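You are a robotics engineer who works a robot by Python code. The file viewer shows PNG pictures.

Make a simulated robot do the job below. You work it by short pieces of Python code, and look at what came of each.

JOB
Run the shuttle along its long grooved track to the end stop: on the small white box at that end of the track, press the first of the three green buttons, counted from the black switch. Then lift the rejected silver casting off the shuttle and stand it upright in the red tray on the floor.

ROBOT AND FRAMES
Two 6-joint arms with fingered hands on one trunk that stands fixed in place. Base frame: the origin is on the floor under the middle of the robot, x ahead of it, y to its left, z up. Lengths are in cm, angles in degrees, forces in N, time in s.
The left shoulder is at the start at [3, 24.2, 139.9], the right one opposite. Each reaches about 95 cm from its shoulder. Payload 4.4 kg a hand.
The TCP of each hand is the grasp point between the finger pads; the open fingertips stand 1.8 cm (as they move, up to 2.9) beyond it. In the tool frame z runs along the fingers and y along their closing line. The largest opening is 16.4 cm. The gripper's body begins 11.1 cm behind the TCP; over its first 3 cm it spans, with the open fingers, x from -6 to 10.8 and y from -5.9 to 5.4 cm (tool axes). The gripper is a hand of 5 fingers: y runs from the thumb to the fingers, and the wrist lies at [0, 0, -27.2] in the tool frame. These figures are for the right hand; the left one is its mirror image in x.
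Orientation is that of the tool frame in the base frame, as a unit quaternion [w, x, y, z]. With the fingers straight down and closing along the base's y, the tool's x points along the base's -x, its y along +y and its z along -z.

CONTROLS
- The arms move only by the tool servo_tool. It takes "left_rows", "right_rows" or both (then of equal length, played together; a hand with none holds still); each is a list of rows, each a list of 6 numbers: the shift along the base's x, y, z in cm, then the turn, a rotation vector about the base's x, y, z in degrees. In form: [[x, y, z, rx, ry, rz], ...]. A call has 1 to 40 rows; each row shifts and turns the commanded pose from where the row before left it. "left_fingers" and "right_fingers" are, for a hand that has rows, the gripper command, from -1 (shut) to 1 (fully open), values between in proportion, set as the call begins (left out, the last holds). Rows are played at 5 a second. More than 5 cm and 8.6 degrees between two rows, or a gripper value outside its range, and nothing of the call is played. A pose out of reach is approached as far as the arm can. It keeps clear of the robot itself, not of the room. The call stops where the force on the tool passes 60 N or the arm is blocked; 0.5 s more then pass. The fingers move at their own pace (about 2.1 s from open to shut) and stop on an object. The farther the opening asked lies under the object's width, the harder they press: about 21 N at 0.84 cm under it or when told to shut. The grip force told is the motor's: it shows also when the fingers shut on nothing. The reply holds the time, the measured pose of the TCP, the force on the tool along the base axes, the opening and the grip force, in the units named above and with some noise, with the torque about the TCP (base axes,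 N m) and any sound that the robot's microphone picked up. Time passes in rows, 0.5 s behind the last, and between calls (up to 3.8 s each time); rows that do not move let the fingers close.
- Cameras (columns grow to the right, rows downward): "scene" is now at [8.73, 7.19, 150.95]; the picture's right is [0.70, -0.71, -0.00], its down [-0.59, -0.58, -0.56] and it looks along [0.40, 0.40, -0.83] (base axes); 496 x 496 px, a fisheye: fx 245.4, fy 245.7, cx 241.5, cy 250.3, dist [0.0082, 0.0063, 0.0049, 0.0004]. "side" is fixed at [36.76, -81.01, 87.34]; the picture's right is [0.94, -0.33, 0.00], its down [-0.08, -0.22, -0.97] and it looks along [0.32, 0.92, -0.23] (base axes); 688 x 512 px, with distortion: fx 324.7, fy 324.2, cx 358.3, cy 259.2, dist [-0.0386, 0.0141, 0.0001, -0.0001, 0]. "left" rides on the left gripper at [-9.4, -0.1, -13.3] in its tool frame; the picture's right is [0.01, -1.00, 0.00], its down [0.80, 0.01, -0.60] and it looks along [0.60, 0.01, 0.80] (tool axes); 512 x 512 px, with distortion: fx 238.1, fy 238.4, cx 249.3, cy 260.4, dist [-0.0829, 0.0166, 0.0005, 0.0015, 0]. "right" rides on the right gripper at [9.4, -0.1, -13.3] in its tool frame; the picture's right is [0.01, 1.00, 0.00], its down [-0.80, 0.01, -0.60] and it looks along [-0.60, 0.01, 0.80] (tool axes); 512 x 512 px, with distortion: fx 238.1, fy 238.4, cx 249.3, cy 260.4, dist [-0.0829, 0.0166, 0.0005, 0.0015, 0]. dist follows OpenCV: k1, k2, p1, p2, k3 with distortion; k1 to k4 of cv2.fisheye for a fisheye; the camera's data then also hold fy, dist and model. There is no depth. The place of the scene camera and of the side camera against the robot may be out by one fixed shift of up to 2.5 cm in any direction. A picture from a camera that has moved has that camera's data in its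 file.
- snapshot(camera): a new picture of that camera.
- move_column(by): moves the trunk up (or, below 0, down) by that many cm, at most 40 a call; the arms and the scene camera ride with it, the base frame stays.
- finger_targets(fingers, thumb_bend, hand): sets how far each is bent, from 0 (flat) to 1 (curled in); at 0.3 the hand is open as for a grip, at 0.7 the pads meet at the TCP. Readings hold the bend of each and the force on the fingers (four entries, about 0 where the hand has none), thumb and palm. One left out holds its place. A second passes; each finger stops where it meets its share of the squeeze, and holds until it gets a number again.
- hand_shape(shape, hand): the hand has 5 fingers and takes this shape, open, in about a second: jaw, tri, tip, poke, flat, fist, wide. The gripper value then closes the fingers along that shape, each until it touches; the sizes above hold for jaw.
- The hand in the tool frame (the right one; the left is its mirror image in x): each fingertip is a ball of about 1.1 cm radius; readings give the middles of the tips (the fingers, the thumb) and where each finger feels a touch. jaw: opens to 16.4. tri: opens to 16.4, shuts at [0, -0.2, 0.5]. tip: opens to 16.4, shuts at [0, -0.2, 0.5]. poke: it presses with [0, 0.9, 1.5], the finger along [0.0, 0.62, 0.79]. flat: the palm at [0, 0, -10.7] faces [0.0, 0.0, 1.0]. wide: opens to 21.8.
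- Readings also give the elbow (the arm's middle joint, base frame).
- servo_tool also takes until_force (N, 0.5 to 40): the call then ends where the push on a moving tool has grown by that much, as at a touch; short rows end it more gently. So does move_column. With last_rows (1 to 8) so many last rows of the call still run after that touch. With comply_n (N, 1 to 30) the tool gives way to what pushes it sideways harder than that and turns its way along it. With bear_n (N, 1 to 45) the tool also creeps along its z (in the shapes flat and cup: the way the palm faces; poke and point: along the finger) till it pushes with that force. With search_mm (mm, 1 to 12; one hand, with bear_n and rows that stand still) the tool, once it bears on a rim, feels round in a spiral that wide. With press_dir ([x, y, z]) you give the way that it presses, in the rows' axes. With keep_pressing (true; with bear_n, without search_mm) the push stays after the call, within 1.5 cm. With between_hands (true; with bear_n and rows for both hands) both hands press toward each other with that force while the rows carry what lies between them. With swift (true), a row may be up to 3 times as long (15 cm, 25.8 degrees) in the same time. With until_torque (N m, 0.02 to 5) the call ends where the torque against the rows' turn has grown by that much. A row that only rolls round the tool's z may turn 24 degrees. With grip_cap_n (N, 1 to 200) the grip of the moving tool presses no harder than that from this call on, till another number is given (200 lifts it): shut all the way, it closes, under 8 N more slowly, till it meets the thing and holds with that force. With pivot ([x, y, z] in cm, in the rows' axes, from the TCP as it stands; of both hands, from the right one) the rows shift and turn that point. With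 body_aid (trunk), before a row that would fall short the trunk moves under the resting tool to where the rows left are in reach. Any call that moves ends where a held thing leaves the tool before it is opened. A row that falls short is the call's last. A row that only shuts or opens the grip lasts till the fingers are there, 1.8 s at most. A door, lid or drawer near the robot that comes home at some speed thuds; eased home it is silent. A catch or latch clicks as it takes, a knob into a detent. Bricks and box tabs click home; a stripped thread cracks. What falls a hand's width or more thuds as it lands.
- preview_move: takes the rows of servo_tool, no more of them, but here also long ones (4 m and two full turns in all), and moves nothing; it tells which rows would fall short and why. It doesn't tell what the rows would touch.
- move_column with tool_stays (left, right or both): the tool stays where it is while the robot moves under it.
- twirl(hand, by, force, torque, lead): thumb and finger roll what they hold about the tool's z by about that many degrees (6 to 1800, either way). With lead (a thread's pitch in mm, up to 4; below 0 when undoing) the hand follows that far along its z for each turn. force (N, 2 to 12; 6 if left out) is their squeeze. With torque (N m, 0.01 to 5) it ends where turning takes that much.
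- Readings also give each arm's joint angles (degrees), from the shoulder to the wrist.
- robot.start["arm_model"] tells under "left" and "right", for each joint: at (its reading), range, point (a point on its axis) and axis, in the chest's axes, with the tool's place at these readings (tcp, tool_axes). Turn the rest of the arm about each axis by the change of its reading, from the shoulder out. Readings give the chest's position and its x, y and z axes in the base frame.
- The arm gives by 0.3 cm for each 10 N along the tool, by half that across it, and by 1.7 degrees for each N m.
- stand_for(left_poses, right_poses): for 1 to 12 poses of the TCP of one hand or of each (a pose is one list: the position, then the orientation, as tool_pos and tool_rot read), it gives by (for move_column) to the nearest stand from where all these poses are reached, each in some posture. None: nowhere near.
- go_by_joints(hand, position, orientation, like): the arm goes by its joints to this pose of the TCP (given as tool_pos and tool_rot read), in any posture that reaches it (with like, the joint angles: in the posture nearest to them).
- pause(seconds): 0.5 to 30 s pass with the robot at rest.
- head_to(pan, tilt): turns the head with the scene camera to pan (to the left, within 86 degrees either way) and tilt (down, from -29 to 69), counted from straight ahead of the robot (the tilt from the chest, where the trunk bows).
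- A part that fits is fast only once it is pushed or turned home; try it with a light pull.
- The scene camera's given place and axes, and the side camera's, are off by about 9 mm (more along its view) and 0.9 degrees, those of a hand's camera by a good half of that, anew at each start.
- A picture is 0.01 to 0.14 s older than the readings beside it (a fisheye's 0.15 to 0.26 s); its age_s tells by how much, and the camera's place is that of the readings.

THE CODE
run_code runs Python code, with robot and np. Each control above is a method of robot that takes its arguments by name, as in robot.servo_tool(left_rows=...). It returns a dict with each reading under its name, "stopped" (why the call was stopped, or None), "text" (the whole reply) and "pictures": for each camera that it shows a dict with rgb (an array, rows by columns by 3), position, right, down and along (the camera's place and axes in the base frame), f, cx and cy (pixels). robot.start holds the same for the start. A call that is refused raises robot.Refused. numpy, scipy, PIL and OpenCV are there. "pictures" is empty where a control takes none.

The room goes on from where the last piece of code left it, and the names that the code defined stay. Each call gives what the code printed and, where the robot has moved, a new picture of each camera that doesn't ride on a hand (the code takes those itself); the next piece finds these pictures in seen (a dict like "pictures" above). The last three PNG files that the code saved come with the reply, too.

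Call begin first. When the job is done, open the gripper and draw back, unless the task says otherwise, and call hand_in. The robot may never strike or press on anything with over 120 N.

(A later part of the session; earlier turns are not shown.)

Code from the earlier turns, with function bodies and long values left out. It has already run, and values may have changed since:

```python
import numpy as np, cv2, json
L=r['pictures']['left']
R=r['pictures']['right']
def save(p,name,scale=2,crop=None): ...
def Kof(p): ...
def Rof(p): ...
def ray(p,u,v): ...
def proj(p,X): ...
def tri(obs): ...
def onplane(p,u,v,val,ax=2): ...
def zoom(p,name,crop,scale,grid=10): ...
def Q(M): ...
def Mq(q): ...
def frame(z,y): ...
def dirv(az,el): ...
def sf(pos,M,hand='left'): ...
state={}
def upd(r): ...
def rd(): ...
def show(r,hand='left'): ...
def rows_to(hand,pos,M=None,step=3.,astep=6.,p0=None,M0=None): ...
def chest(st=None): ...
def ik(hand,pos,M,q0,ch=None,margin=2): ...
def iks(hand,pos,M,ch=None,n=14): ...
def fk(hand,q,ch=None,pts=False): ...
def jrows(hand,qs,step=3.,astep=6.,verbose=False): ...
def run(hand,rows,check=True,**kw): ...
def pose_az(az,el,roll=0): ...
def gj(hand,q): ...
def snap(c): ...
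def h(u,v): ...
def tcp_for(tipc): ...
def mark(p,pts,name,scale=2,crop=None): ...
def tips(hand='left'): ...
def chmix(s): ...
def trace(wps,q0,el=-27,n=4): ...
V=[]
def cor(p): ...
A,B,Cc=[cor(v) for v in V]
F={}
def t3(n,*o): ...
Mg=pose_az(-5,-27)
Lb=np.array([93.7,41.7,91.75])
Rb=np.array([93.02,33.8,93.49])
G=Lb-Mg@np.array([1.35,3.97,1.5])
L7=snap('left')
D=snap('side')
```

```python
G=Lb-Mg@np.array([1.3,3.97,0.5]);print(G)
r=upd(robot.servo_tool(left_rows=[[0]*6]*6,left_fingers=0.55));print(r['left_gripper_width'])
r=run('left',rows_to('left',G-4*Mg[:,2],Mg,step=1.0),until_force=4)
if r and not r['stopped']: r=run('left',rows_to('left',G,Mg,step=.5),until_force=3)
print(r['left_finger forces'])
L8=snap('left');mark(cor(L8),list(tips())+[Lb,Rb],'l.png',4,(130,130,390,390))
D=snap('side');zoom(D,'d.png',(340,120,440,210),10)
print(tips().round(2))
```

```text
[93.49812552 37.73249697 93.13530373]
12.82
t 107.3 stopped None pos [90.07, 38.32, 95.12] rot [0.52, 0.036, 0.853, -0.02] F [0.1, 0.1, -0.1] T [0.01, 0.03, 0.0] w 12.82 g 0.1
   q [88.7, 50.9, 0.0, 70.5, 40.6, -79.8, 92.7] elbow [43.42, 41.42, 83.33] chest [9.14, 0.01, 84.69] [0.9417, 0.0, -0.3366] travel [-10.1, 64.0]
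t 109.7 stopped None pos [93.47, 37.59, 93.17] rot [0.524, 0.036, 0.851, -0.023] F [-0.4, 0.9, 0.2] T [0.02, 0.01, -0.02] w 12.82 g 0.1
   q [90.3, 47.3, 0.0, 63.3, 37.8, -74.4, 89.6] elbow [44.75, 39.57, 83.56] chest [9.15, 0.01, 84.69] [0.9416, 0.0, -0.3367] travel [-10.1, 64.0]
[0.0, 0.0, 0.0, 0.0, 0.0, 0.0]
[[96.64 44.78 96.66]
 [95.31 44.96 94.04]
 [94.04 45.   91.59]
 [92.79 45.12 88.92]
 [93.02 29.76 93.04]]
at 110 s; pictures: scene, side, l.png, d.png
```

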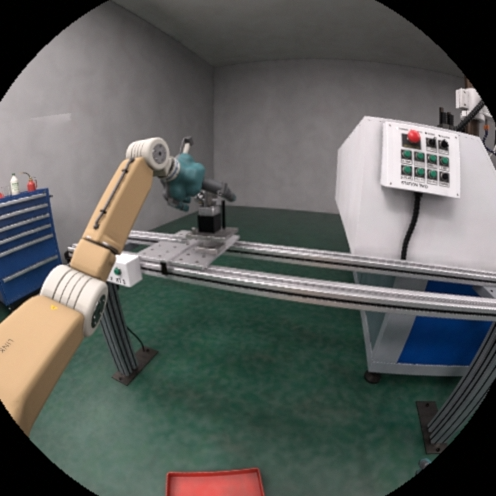

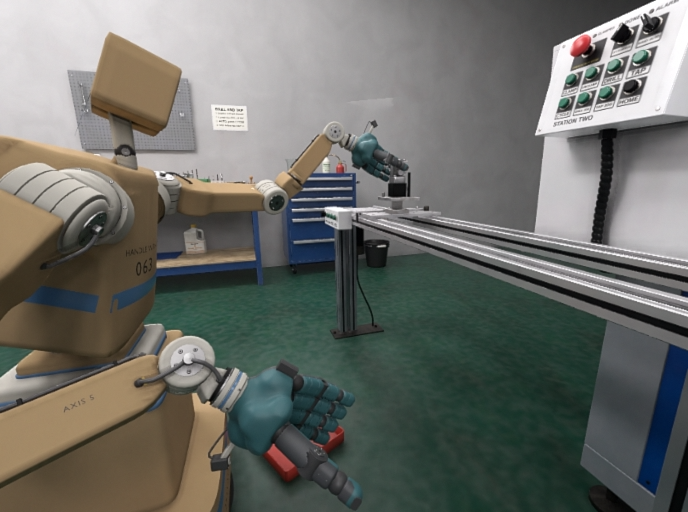

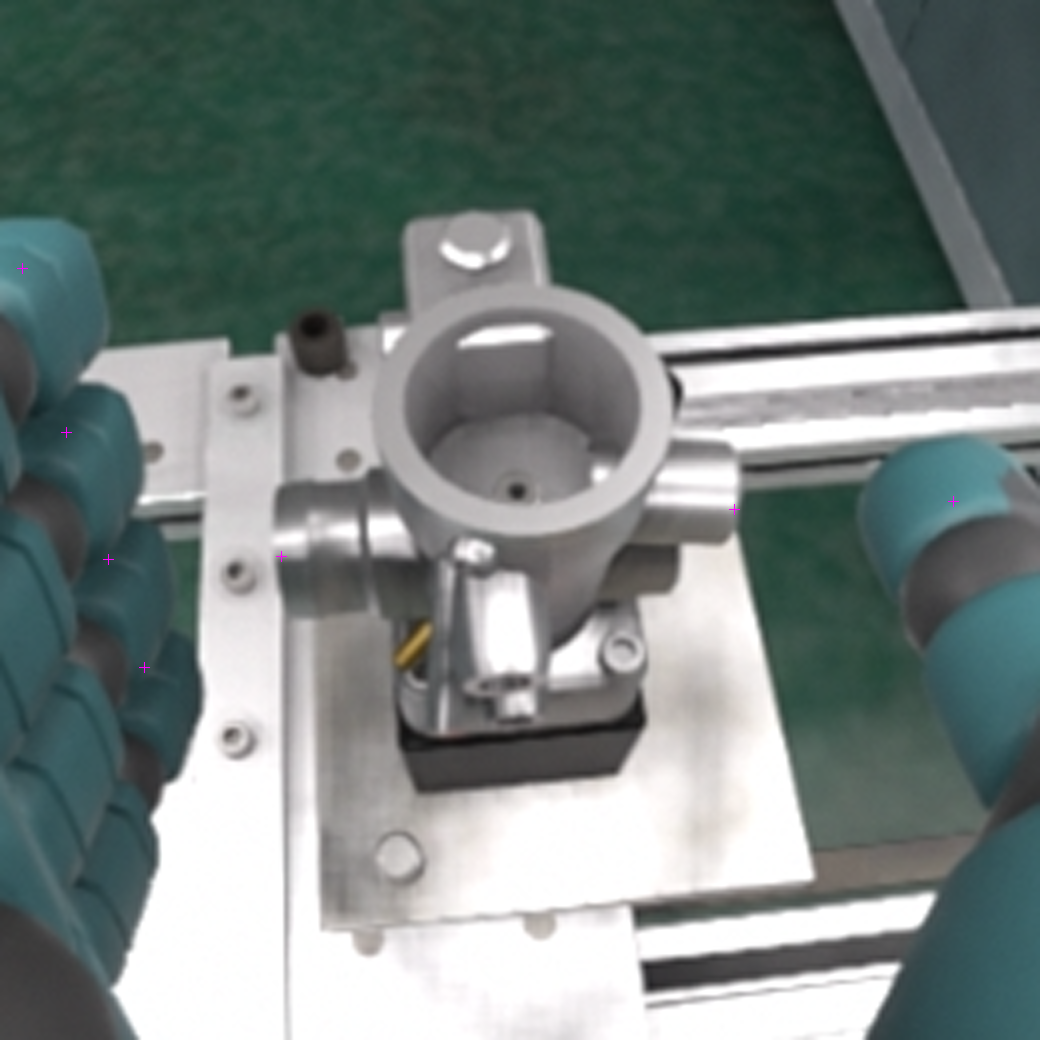

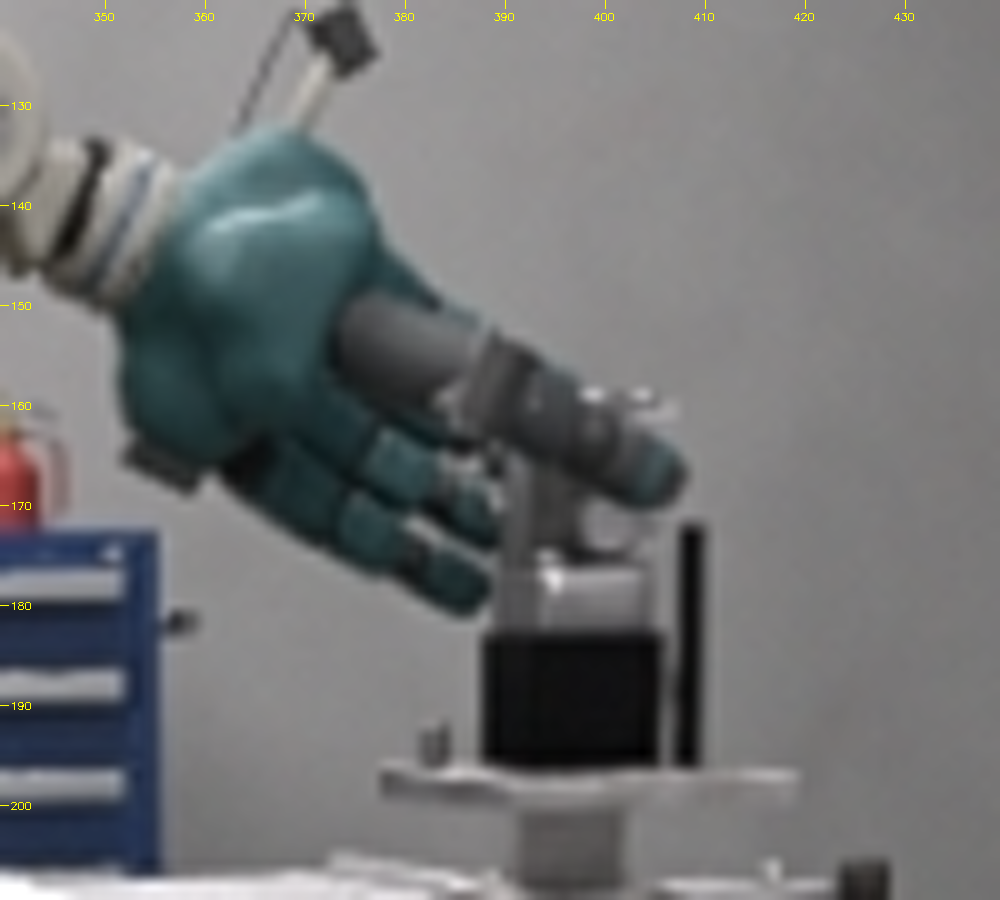

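```python
r=upd(robot.servo_tool(left_rows=[[.05,.04,.04,0,0,0]]*3+[[0]*6]*3,left_fingers=0.15));show(r)
r=upd(robot.servo_tool(left_rows=[[0]*6]*12,left_fingers=-1,grip_cap_n=5));print(r['text'][:900])
L9=snap('left');mark(cor(L9),list(tips())+[Lb,Rb],'l.png',4,(130,130,390,390))
D=snap('side');zoom(D,'d.png',(340,120,440,210),10)
```

```text
t 112.1 stopped None pos [93.6, 37.7, 93.29] rot [0.524, 0.036, 0.851, -0.023] F [-0.1, -0.3, 0.2] T [0.04, 0.0, -0.05] w 9.44 g 0.0
   q [90.6, 47.3, 0.0, 62.7, 37.9, -74.2, 89.3] elbow [44.86, 39.39, 83.34] chest [9.15, -0.0, 84.69] [0.9416, 0.0001, -0.3367] travel [-10.1, 64.0]
t: 115.5
left_tool_pos: [93.55, 37.83, 93.18]
left_tool_rot: [0.525, 0.037, 0.85, -0.023]
left_ft_force: [0.9, 3.7, -0.2]
left_mean force: [0.37, 2.11, 0.33]
left_ft_torque: [0.09, 0.02, -0.04]
left_gripper_width: 7.39
left_finger_force: 4.9
left_shape: jaw
left_bend: [0.54, 0.5]
left_finger forces: [0.1, 0.1, 7.0, 0.0, 3.9, 0.0]
left_fingertips: [[-4.31, 4.47, 0.61], [-1.45, 4.45, 0.6], [1.44, 4.54, 0.71], [4.36, 4.41, 0.53], [-0.02, -5.57, 0.29]]
left_touch: [-, -, [1.36, 3.58, 0.71], -, [-0.05, -4.32, 0.43]]
left_joint angles: [90.6, 47.3, 0.0, 62.6, 37.8, -74.1, 89.1]
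left_elbow: [44.66, 39.63, 83.7]
right_tool_pos: [47.85, -39.65, 45.74]
right_tool_rot: [0.443, 0.023, 0.891, -0.099]
right_ft_force: [-0.4, -0.6, -0.1]
right_mean force: [-0.09, 0.07, -0.1]
right_ft_torque: [0.01, 0.01, -0.02]
right_gripper_width: 16.38
right_finger_force: 0.0
right_shape: jaw
right_bend: [0.3, 0.3]
ri
at 116 s; pictures: scene, side, l.png, d.png
```

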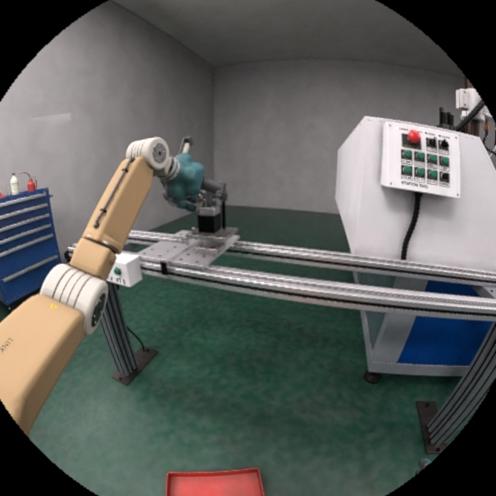

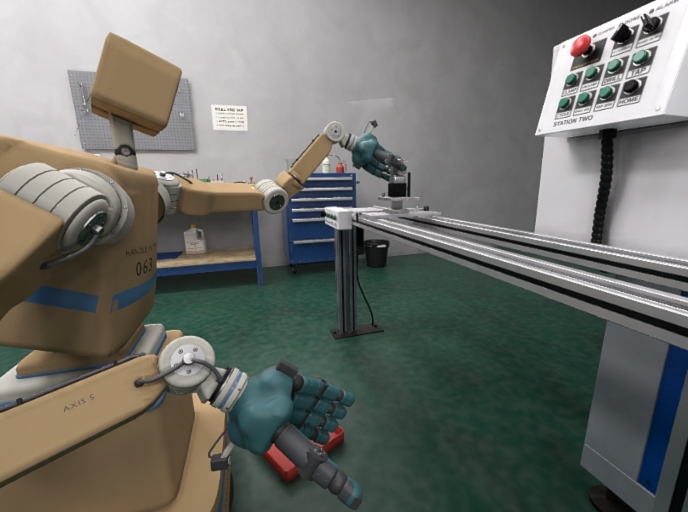

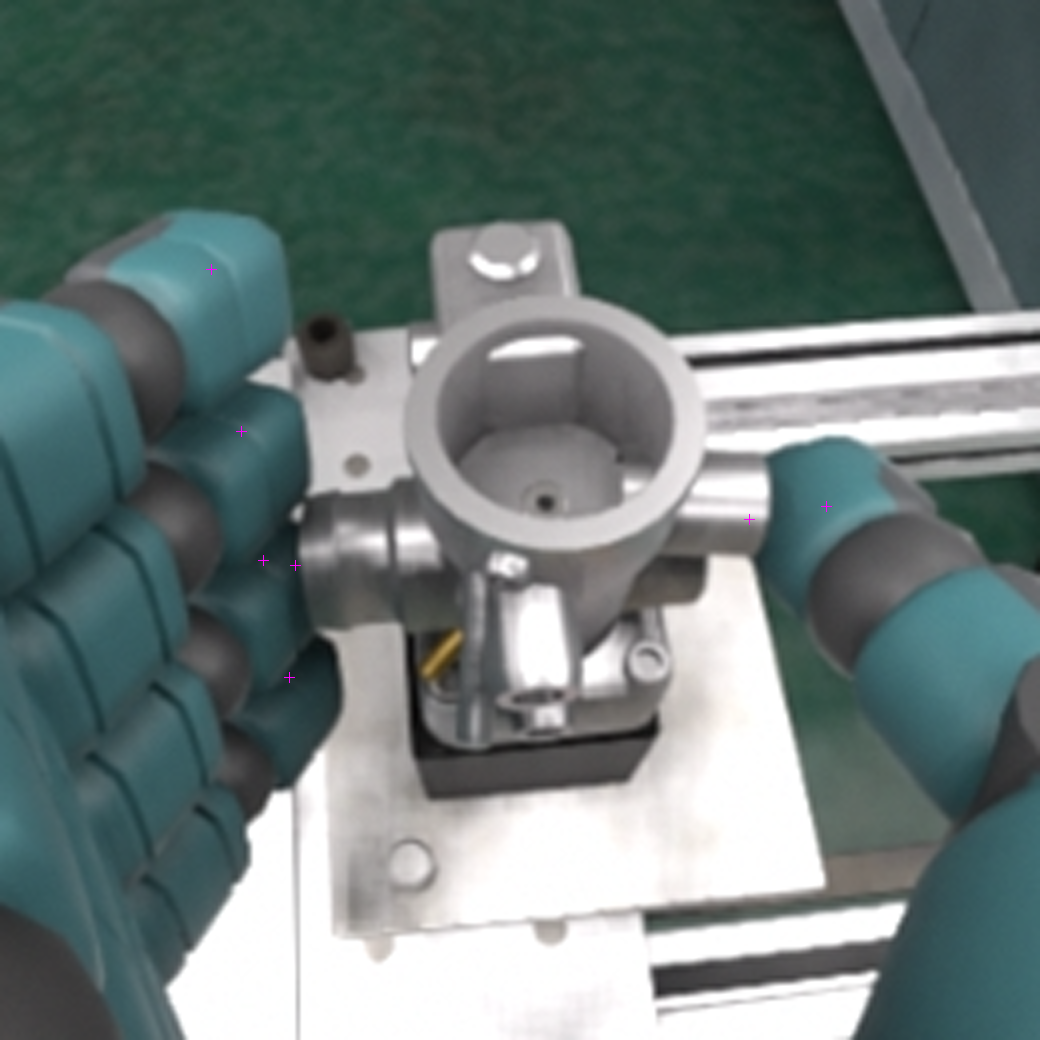

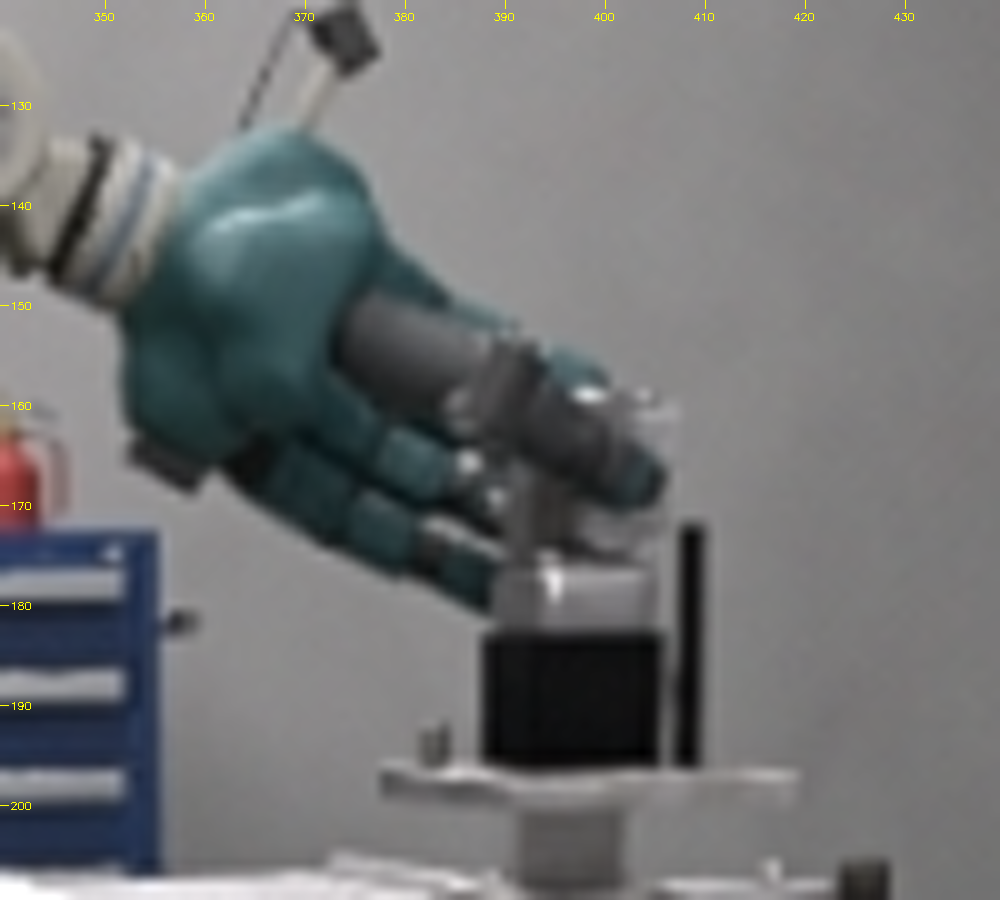

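```python
def grip(r): print('  ff',r['left_finger forces'],'touch',r.get('left_touch'),'w',r['left_gripper_width'],'g',r['left_finger_force'],'meanF',r.get('left_mean force'))
r=upd(robot.servo_tool(left_rows=[[0]*6]*5,left_fingers=-1,grip_cap_n=12));show(r);grip(r)
r=upd(robot.servo_tool(left_rows=[[0]*6]*5,left_fingers=-1,grip_cap_n=200));show(r);grip(r)
P0=np.array(state['left_tool_pos']);M0=Mq(state['left_tool_rot']);La=snap('left')
r=run('left',[[0,0,.25,0,0,0]]*8+[[0]*6]*4);grip(r)
Lb_=snap('left')
save(np.hstack([La['rgb'][150:350,160:360],Lb_['rgb'][150:350,160:360]]),'l.png',3)
D=snap('side');zoom(D,'d.png',(340,120,440,210),10)
```

```text
t 116.6 stopped None pos [93.55, 37.83, 93.18] rot [0.524, 0.037, 0.85, -0.021] F [0.9, 1.8, -0.1] T [0.11, -0.04, -0.05] w 7.26 g 11.9
   q [90.6, 47.3, 0.0, 62.7, 37.8, -74.2, 89.0] elbow [44.66, 39.63, 83.7] chest [9.27, 0.03, 84.92] [0.9415, -0.0001, -0.3369] travel [-10.1, 64.0]
  ff [0.1, 0.1, 13.7, 0.0, 10.7, 0.1] touch [None, None, [1.37, 3.58, 0.69], None, [-0.04, -4.36, 0.37]] w 7.26 g 11.9 meanF [1.02, 2.88, -0.13]
t 117.7 stopped None pos [93.55, 37.82, 93.18] rot [0.524, 0.037, 0.85, -0.021] F [1.2, 3.1, 0.2] T [0.18, -0.02, 0.0] w 7.2 g 21.0
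   q [90.6, 47.3, 0.0, 62.7, 37.7, -74.2, 89.1] elbow [44.63, 39.32, 83.43] chest [9.27, 0.03, 84.92] [0.9415, -0.0001, -0.3369] travel [-10.1, 64.0]
  ff [0.1, 0.0, 20.5, 0.1, 17.9, 0.1] touch [None, None, [1.39, 3.65, 0.77], None, [0.06, -4.35, 0.33]] w 7.2 g 21.0 meanF [1.26, 2.51, -0.07]
t 120.2 stopped None pos [93.6, 37.71, 94.98] rot [0.523, 0.037, 0.851, -0.024] F [-0.7, 0.4, -3.0] T [0.05, 0.02, 0.02] w 7.15 g 21.2
   q [93.5, 47.2, 0.0, 60.4, 37.4, -75.2, 88.4] elbow [45.08, 38.94, 84.78] chest [9.28, 0.01, 84.91] [0.9415, -0.0001, -0.3371] travel [-10.1, 64.0]
  ff [0.1, 0.0, 20.0, 0.1, 19.9, 0.0] touch [None, None, [1.36, 3.53, 0.7], None, [-0.01, -4.29, 0.27]] w 7.15 g 21.2 meanF [0.13, 0.25, -2.19]
at 120 s; pictures: scene, side, l.png, d.png
```

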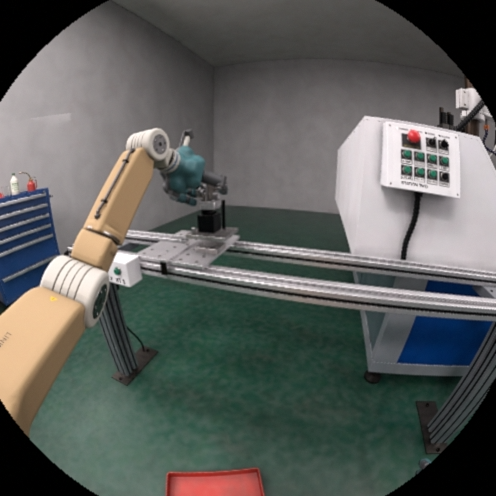

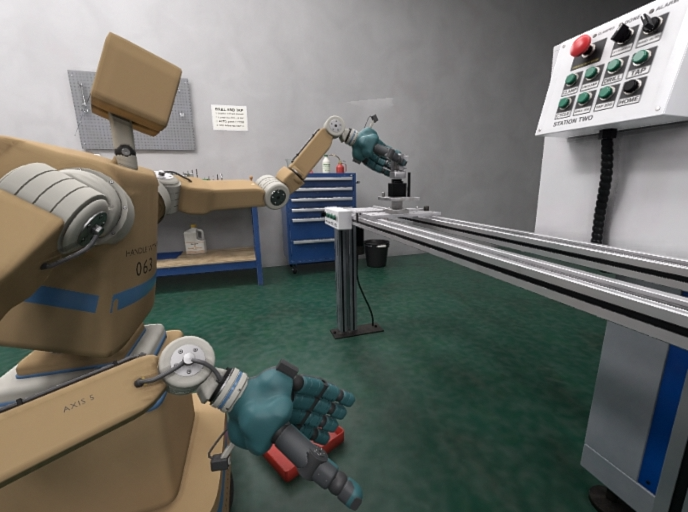

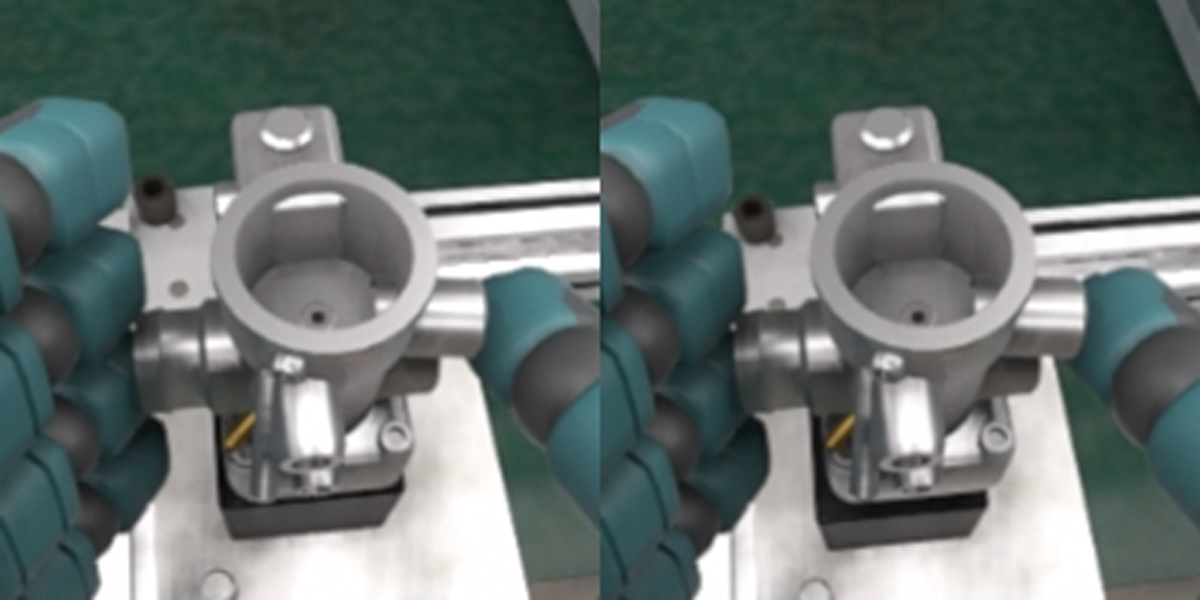

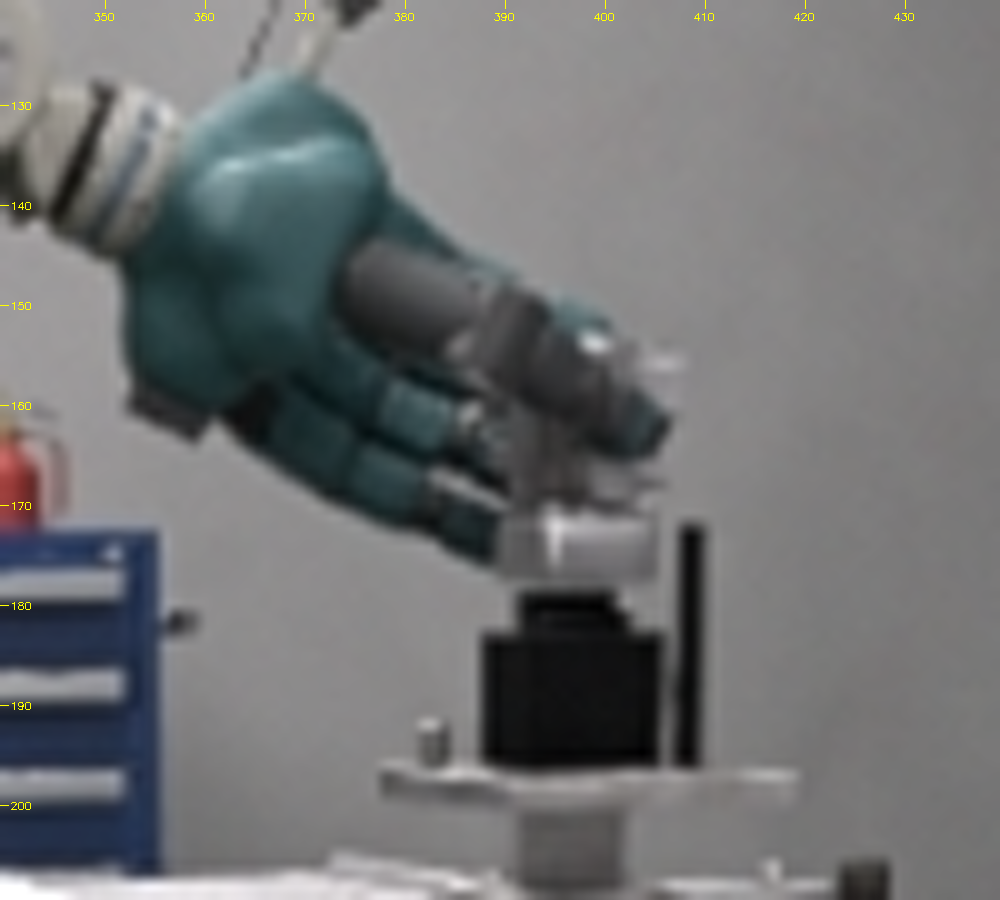

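```python
r=run('left',[[0,0,.5,0,0,0]]*8);grip(r)
D1=snap('side');zoom(D1,'d.png',(340,110,440,210),9)
ok=r and not r['stopped']
for p,az in (([80,33,99.5],-12),([67,20,95],-38)):
    if not ok: break
    r=run('left',rows_to('left',p,pose_az(az,-27),step=1.2,astep=2));ok=r and not r['stopped']
    if r: grip(r)
Lc=snap('left')
save(np.hstack([La['rgb'][150:350,160:360],Lc['rgb'][150:350,160:360]]),'l.png',3)
```

```text
t 122.1 stopped None pos [93.73, 37.65, 99.1] rot [0.523, 0.036, 0.851, -0.023] F [0.0, 0.4, -2.4] T [-0.02, 0.0, 0.02] w 7.15 g 20.7
   q [100.4, 47.0, 0.0, 54.0, 35.9, -76.5, 85.8] elbow [45.66, 37.65, 89.07] chest [9.28, 0.0, 84.92] [0.9415, 0.0, -0.337] travel [-10.1, 64.0]
  ff [0.0, 0.0, 20.1, 0.0, 20.0, 0.0] touch [None, None, [1.4, 3.59, 0.72], None, [0.09, -4.28, 0.28]] w 7.15 g 20.7 meanF None
t 125.2 stopped None pos [79.74, 33.03, 99.48] rot [0.519, 0.091, 0.848, -0.057] F [-0.5, 0.0, -2.2] T [-0.02, 0.02, -0.02] w 7.14 g 21.0
   q [85.3, 59.4, 0.0, 90.8, 54.9, -90.2, 102.5] elbow [40.43, 45.91, 84.02] chest [9.28, 0.03, 84.83] [0.9418, -0.0001, -0.3362] travel [-10.1, 64.0]
  ff [0.0, 0.1, 20.0, 0.0, 19.8, 0.0] touch [None, None, [1.39, 3.65, 0.68], None, [-0.01, -4.3, 0.29]] w 7.14 g 21.0 meanF None
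t 128.8 stopped None pos [66.86, 20.06, 94.98] rot [0.496, 0.275, 0.806, -0.169] F [0.0, -0.1, -2.0] T [0.02, 0.0, 0.03] w 7.15 g 20.9
   q [72.2, 70.6, 0.0, 113.4, 84.4, -77.7, 105.7] elbow [34.42, 51.87, 82.69] chest [9.23, 0.02, 84.84] [0.942, -0.0001, -0.3357] travel [-10.1, 64.0]
  ff [0.1, 0.1, 19.8, 0.0, 19.7, 0.1] touch [None, None, [1.39, 3.64, 0.69], None, [-0.01, -4.3, 0.4]] w 7.15 g 20.9 meanF None
at 129 s; pictures: scene, side, d.png, l.png
```

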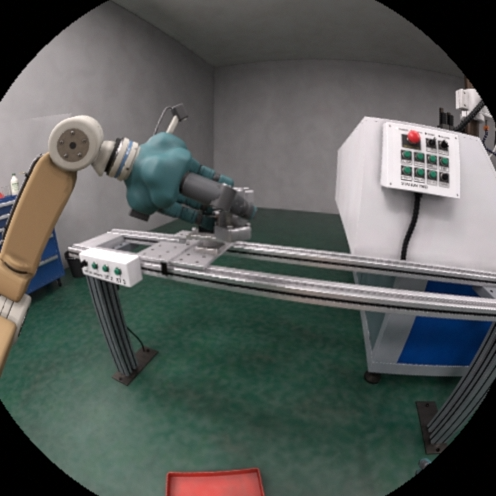

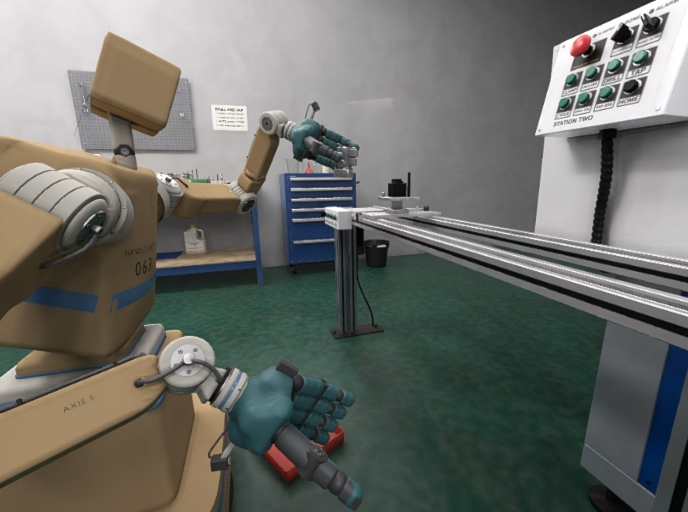

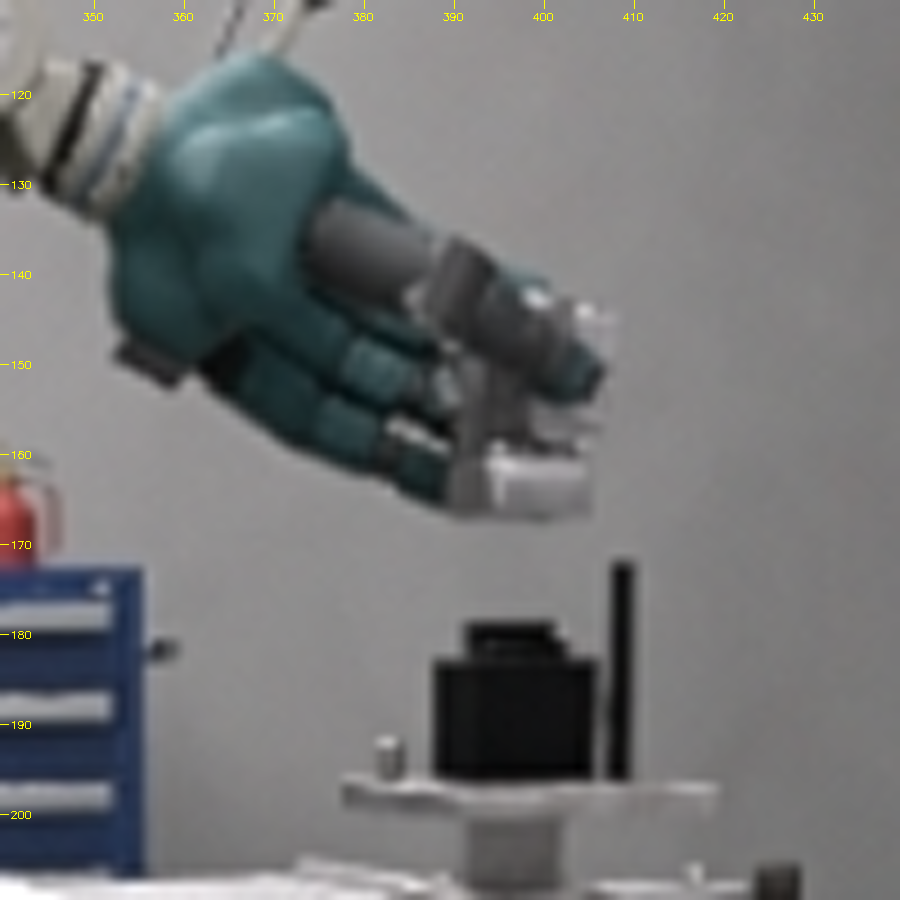

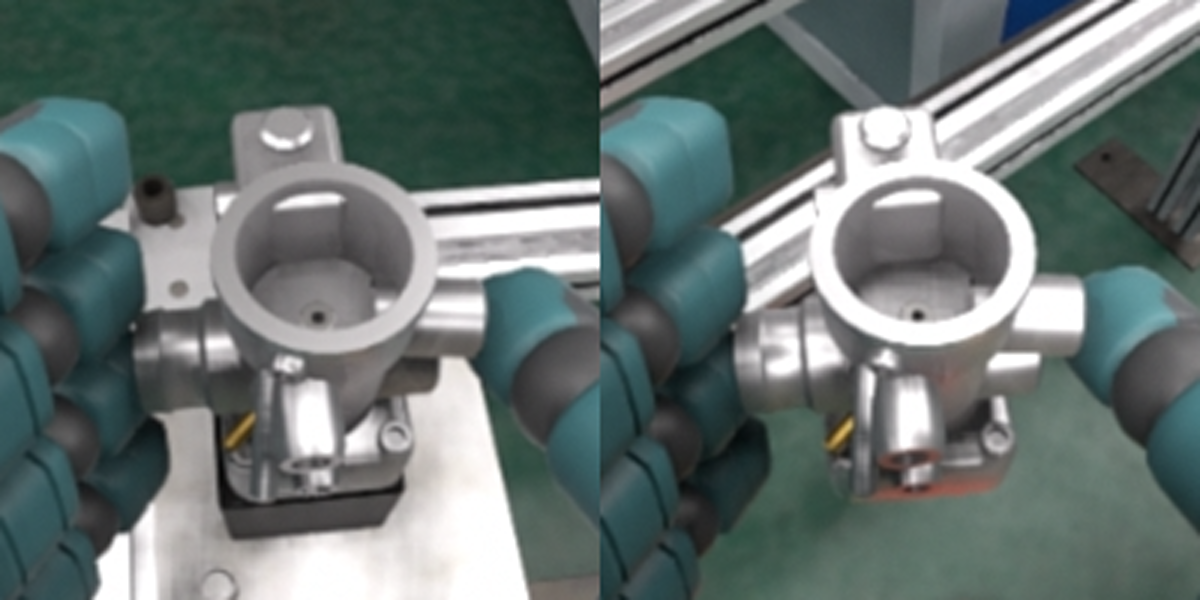

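```python
ok=True
for p,az in (([66,18,60],-40),([62,18,48],-42)):
    r=run('left',rows_to('left',p,pose_az(az,-27),step=1.5,astep=2));ok=r and not r['stopped']
    if r: grip(r)
    if not ok: break
if ok:
    r=upd(robot.move_column(by=-9.8));show(r);grip(r);show(r,'right')
robot.head_to(pan=20,tilt=50)
Lc=snap('left');save(Lc,'l.png')
```

```text
t 133.9 stopped None pos [66.05, 18.16, 60.06] rot [0.492, 0.292, 0.801, -0.177] F [0.4, -0.2, -1.9] T [0.0, 0.04, 0.01] w 7.15 g 20.9
   q [27.0, 43.6, 0.0, 122.0, 58.6, -56.2, 81.5] elbow [20.67, 47.05, 58.8] chest [9.06, -0.0, 84.81] [0.9421, 0.0, -0.3352] travel [-10.1, 64.0]
  ff [0.1, 0.1, 19.5, 0.0, 19.4, 0.1] touch [None, None, [1.42, 3.6, 0.71], None, [-0.06, -4.25, 0.38]] w 7.15 g 20.9 meanF None
t 136.0 stopped None pos [62.17, 17.68, 47.91] rot [0.488, 0.303, 0.796, -0.191] F [0.4, 0.2, -2.3] T [-0.01, 0.01, 0.0] w 7.09 g 20.7
   q [14.7, 31.4, 0.0, 115.5, 61.1, -49.5, 58.7] elbow [12.47, 42.27, 53.57] chest [9.02, -0.02, 84.82] [0.9423, 0.0001, -0.3347] travel [-10.1, 64.0]
  ff [0.0, 0.0, 19.0, 0.1, 18.8, 0.0] touch [None, None, [1.38, 3.56, 0.69], None, [-0.05, -4.28, 0.41]] w 7.09 g 20.7 meanF None
t 137.8 stopped None pos [61.98, 17.75, 38.32] rot [0.485, 0.306, 0.797, -0.19] F [-0.8, 0.1, -2.6] T [-0.01, -0.03, 0.03] w 7.12 g 21.2
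   q [16.6, 37.9, 0.0, 122.0, 60.1, -44.7, 64.4] elbow [13.37, 45.1, 45.64] chest [12.58, -0.0, 75.05] [0.8817, 0.0001, -0.4719] travel [-0.3, 73.8]
  ff [0.0, 0.0, 19.0, 0.1, 18.9, 0.0] touch [None, None, [1.42, 3.51, 0.76], None, [0.08, -4.35, 0.39]] w 7.12 g 21.2 meanF None
t 137.8 stopped None pos [48.02, -39.67, 36.1] rot [0.444, 0.024, 0.89, -0.102] F [-0.7, -0.2, -0.5] T [0.04, 0.0, 0.02] w 16.38 g 0.0
   q [-15.2, 46.0, 0.0, 142.9, -11.5, -54.5, -39.7] elbow [-2.44, -49.87, 55.52] chest [12.58, -0.0, 75.05] [0.8817, 0.0001, -0.4719] travel [-0.3, 73.8]
at 139 s; pictures: scene, side, l.png
```

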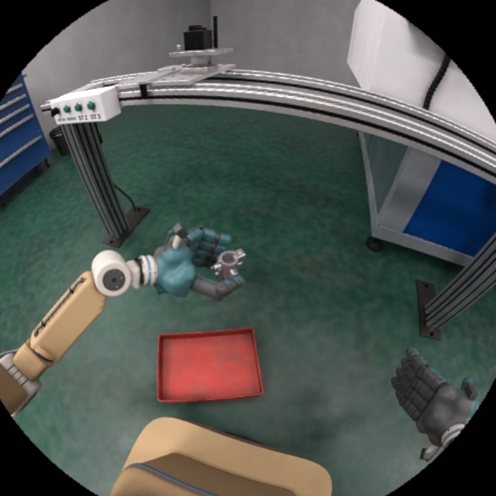

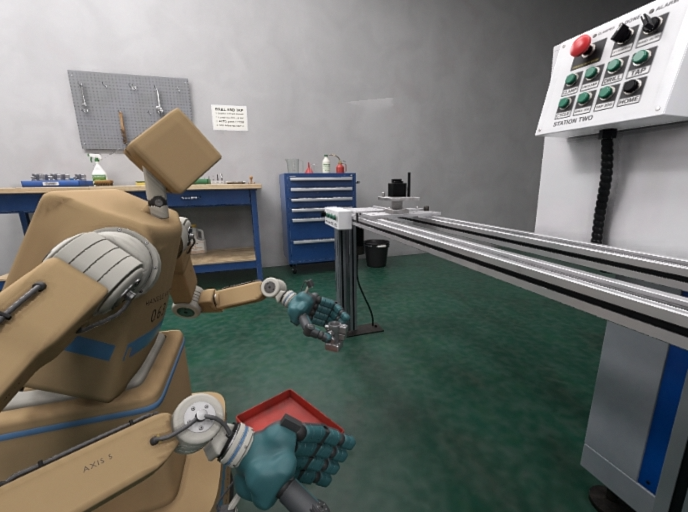

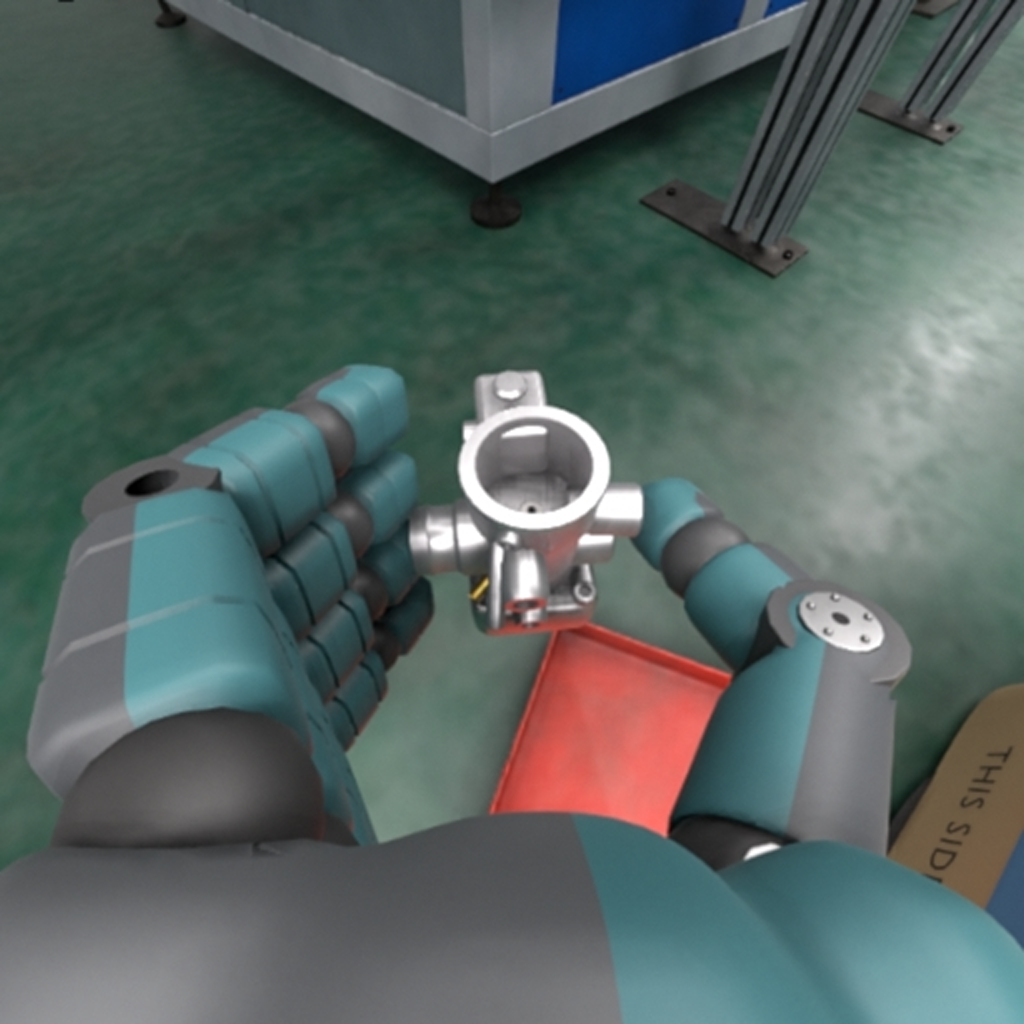

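```python
Lq=cor(Lc)
print('corner',tri([(Lq,*h(562,620)),(R,535/2,222/2),(cor(L),*h(706,148))]))
print(onplane(Lq,*h(493,812),3.5),onplane(Lq,*h(731,675),3.5))
for uv in [(560,220),(597,317),(730,253),(706,148)]: print(onplane(cor(L),*h(*uv),3.5))
for az in (-50,-58,-65):
    T=np.array([47,16.5,6.3]);Mt=pose_az(az,-27)
    rows=rows_to('left',[50,17,22],Mt)+rows_to('left',T,Mt,p0=[50,17,22],M0=Mt,step=2)
    print(az,ik('left',T,Mt,[9.6,18,0,72,106,-46,-25]),robot.preview_move(left_rows=rows)['text'])
```

```text
corner (array([61.57,  9.93,  6.22]), [0.52, 0.59, 0.51])
[53.27 26.93  3.5 ] [45.91  1.13  3.5 ]
[47.17 39.5   3.5 ]
[25.42 28.91  3.5 ]
[40.58 -1.73  3.5 ]
[61.36  8.57  3.5 ]
-50 (array([  9.7,  15.1,   0. ,  71.9, 102.7, -45. , -25. ]), 5.661764137869139e-14) every row is in reach
left fingertips at the last pose, as now bent (base frame): [[52.0, 17.3, 9.7], [51.2, 18.3, 7.1], [50.4, 19.3, 4.6], [49.5, 20.3, 2.0], [43.0, 12.8, 6.0]]
-58 (array([ 13.6,  17.7,   0. ,  67.9, 101.1, -52.3, -25.8]), 5.132521123526299e-14) every row is in reach
left fingertips at the last pose, as now bent (base frame): [[52.1, 16.6, 9.7], [51.4, 17.7, 7.1], [50.7, 18.8, 4.6], [50.0, 19.9, 2.0], [42.6, 13.4, 6.0]]
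-65 (array([ 17.4,  19.6,   0. ,  63.8,  99.5, -58.8, -27.3]), 6.646903114886145e-14) every row is in reach
left fingertips at the last pose, as now bent (base frame): [[52.1, 16.0, 9.7], [51.5, 17.2, 7.1], [51.0, 18.3, 4.6], [50.4, 19.5, 2.0], [42.2, 13.9, 6.0]]
at 139 s; pictures: scene, side
```

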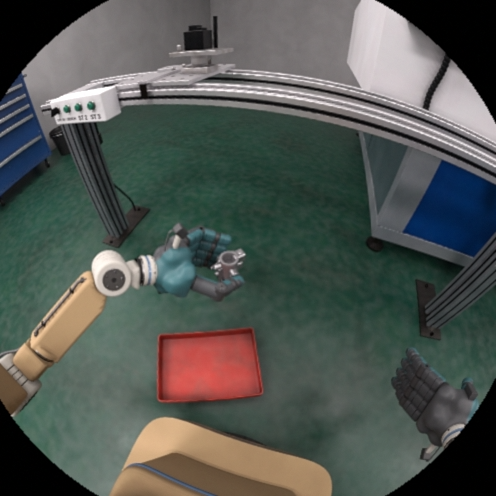

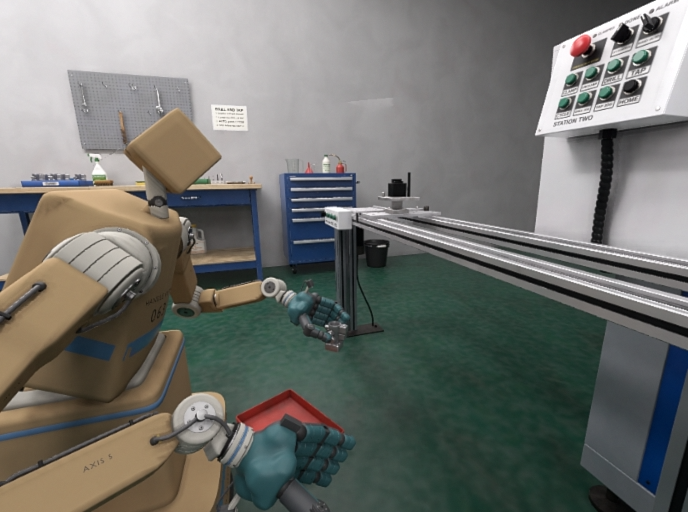

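```python
Mr=Mq(state['right_tool_rot'])
rows=rows_to('right',[58,-32,22],Mr)
print(ik('right',np.array([58,-32,22.]),Mr,state['right_joint angles']))
r=run('right',rows)
Mt=pose_az(-60,-27)
r=run('left',rows_to('left',[46.5,17,18.5],Mt,step=1.5,astep=2));grip(r)
Lc=snap('left');save(Lc,'l.png')
Rc=snap('right');save(Rc,'r.png')
D=snap('side');zoom(D,'d.png',(200,320,380,500),5)
```

```text
(array([  6.3,   7.8,   0. , 114. , -17.3, -41.9, -71.9]), 3.931337403496846e-13)
t 141.0 stopped None pos [57.94, -31.86, 21.9] rot [0.444, 0.025, 0.889, -0.104] F [-0.6, 0.1, 1.1] T [0.02, -0.04, 0.01] w 16.38 g 0.0
   q [5.7, 6.9, 0.0, 113.6, -18.3, -40.5, -71.5] elbow [3.62, -28.51, 40.45] chest [12.71, 0.03, 75.07] [0.8812, -0.0005, -0.4727] travel [-0.3, 73.8]
t 145.3 stopped None pos [46.67, 17.13, 18.61] rot [0.456, 0.426, 0.737, -0.261] F [0.1, 0.5, -1.9] T [-0.01, -0.01, 0.05] w 7.12 g 20.6
   q [3.9, 25.1, 0.0, 97.4, 92.9, -51.7, -2.3] elbow [4.2, 39.24, 43.44] chest [12.56, -0.01, 75.07] [0.8816, -0.0003, -0.472] travel [-0.3, 73.8]
  ff [0.0, 0.0, 19.0, 0.0, 18.8, 0.0] touch [None, None, [1.44, 3.57, 0.76], None, [-0.04, -4.36, 0.4]] w 7.12 g 20.6 meanF None
at 145 s; pictures: scene, side, l.png, r.png, d.png
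```

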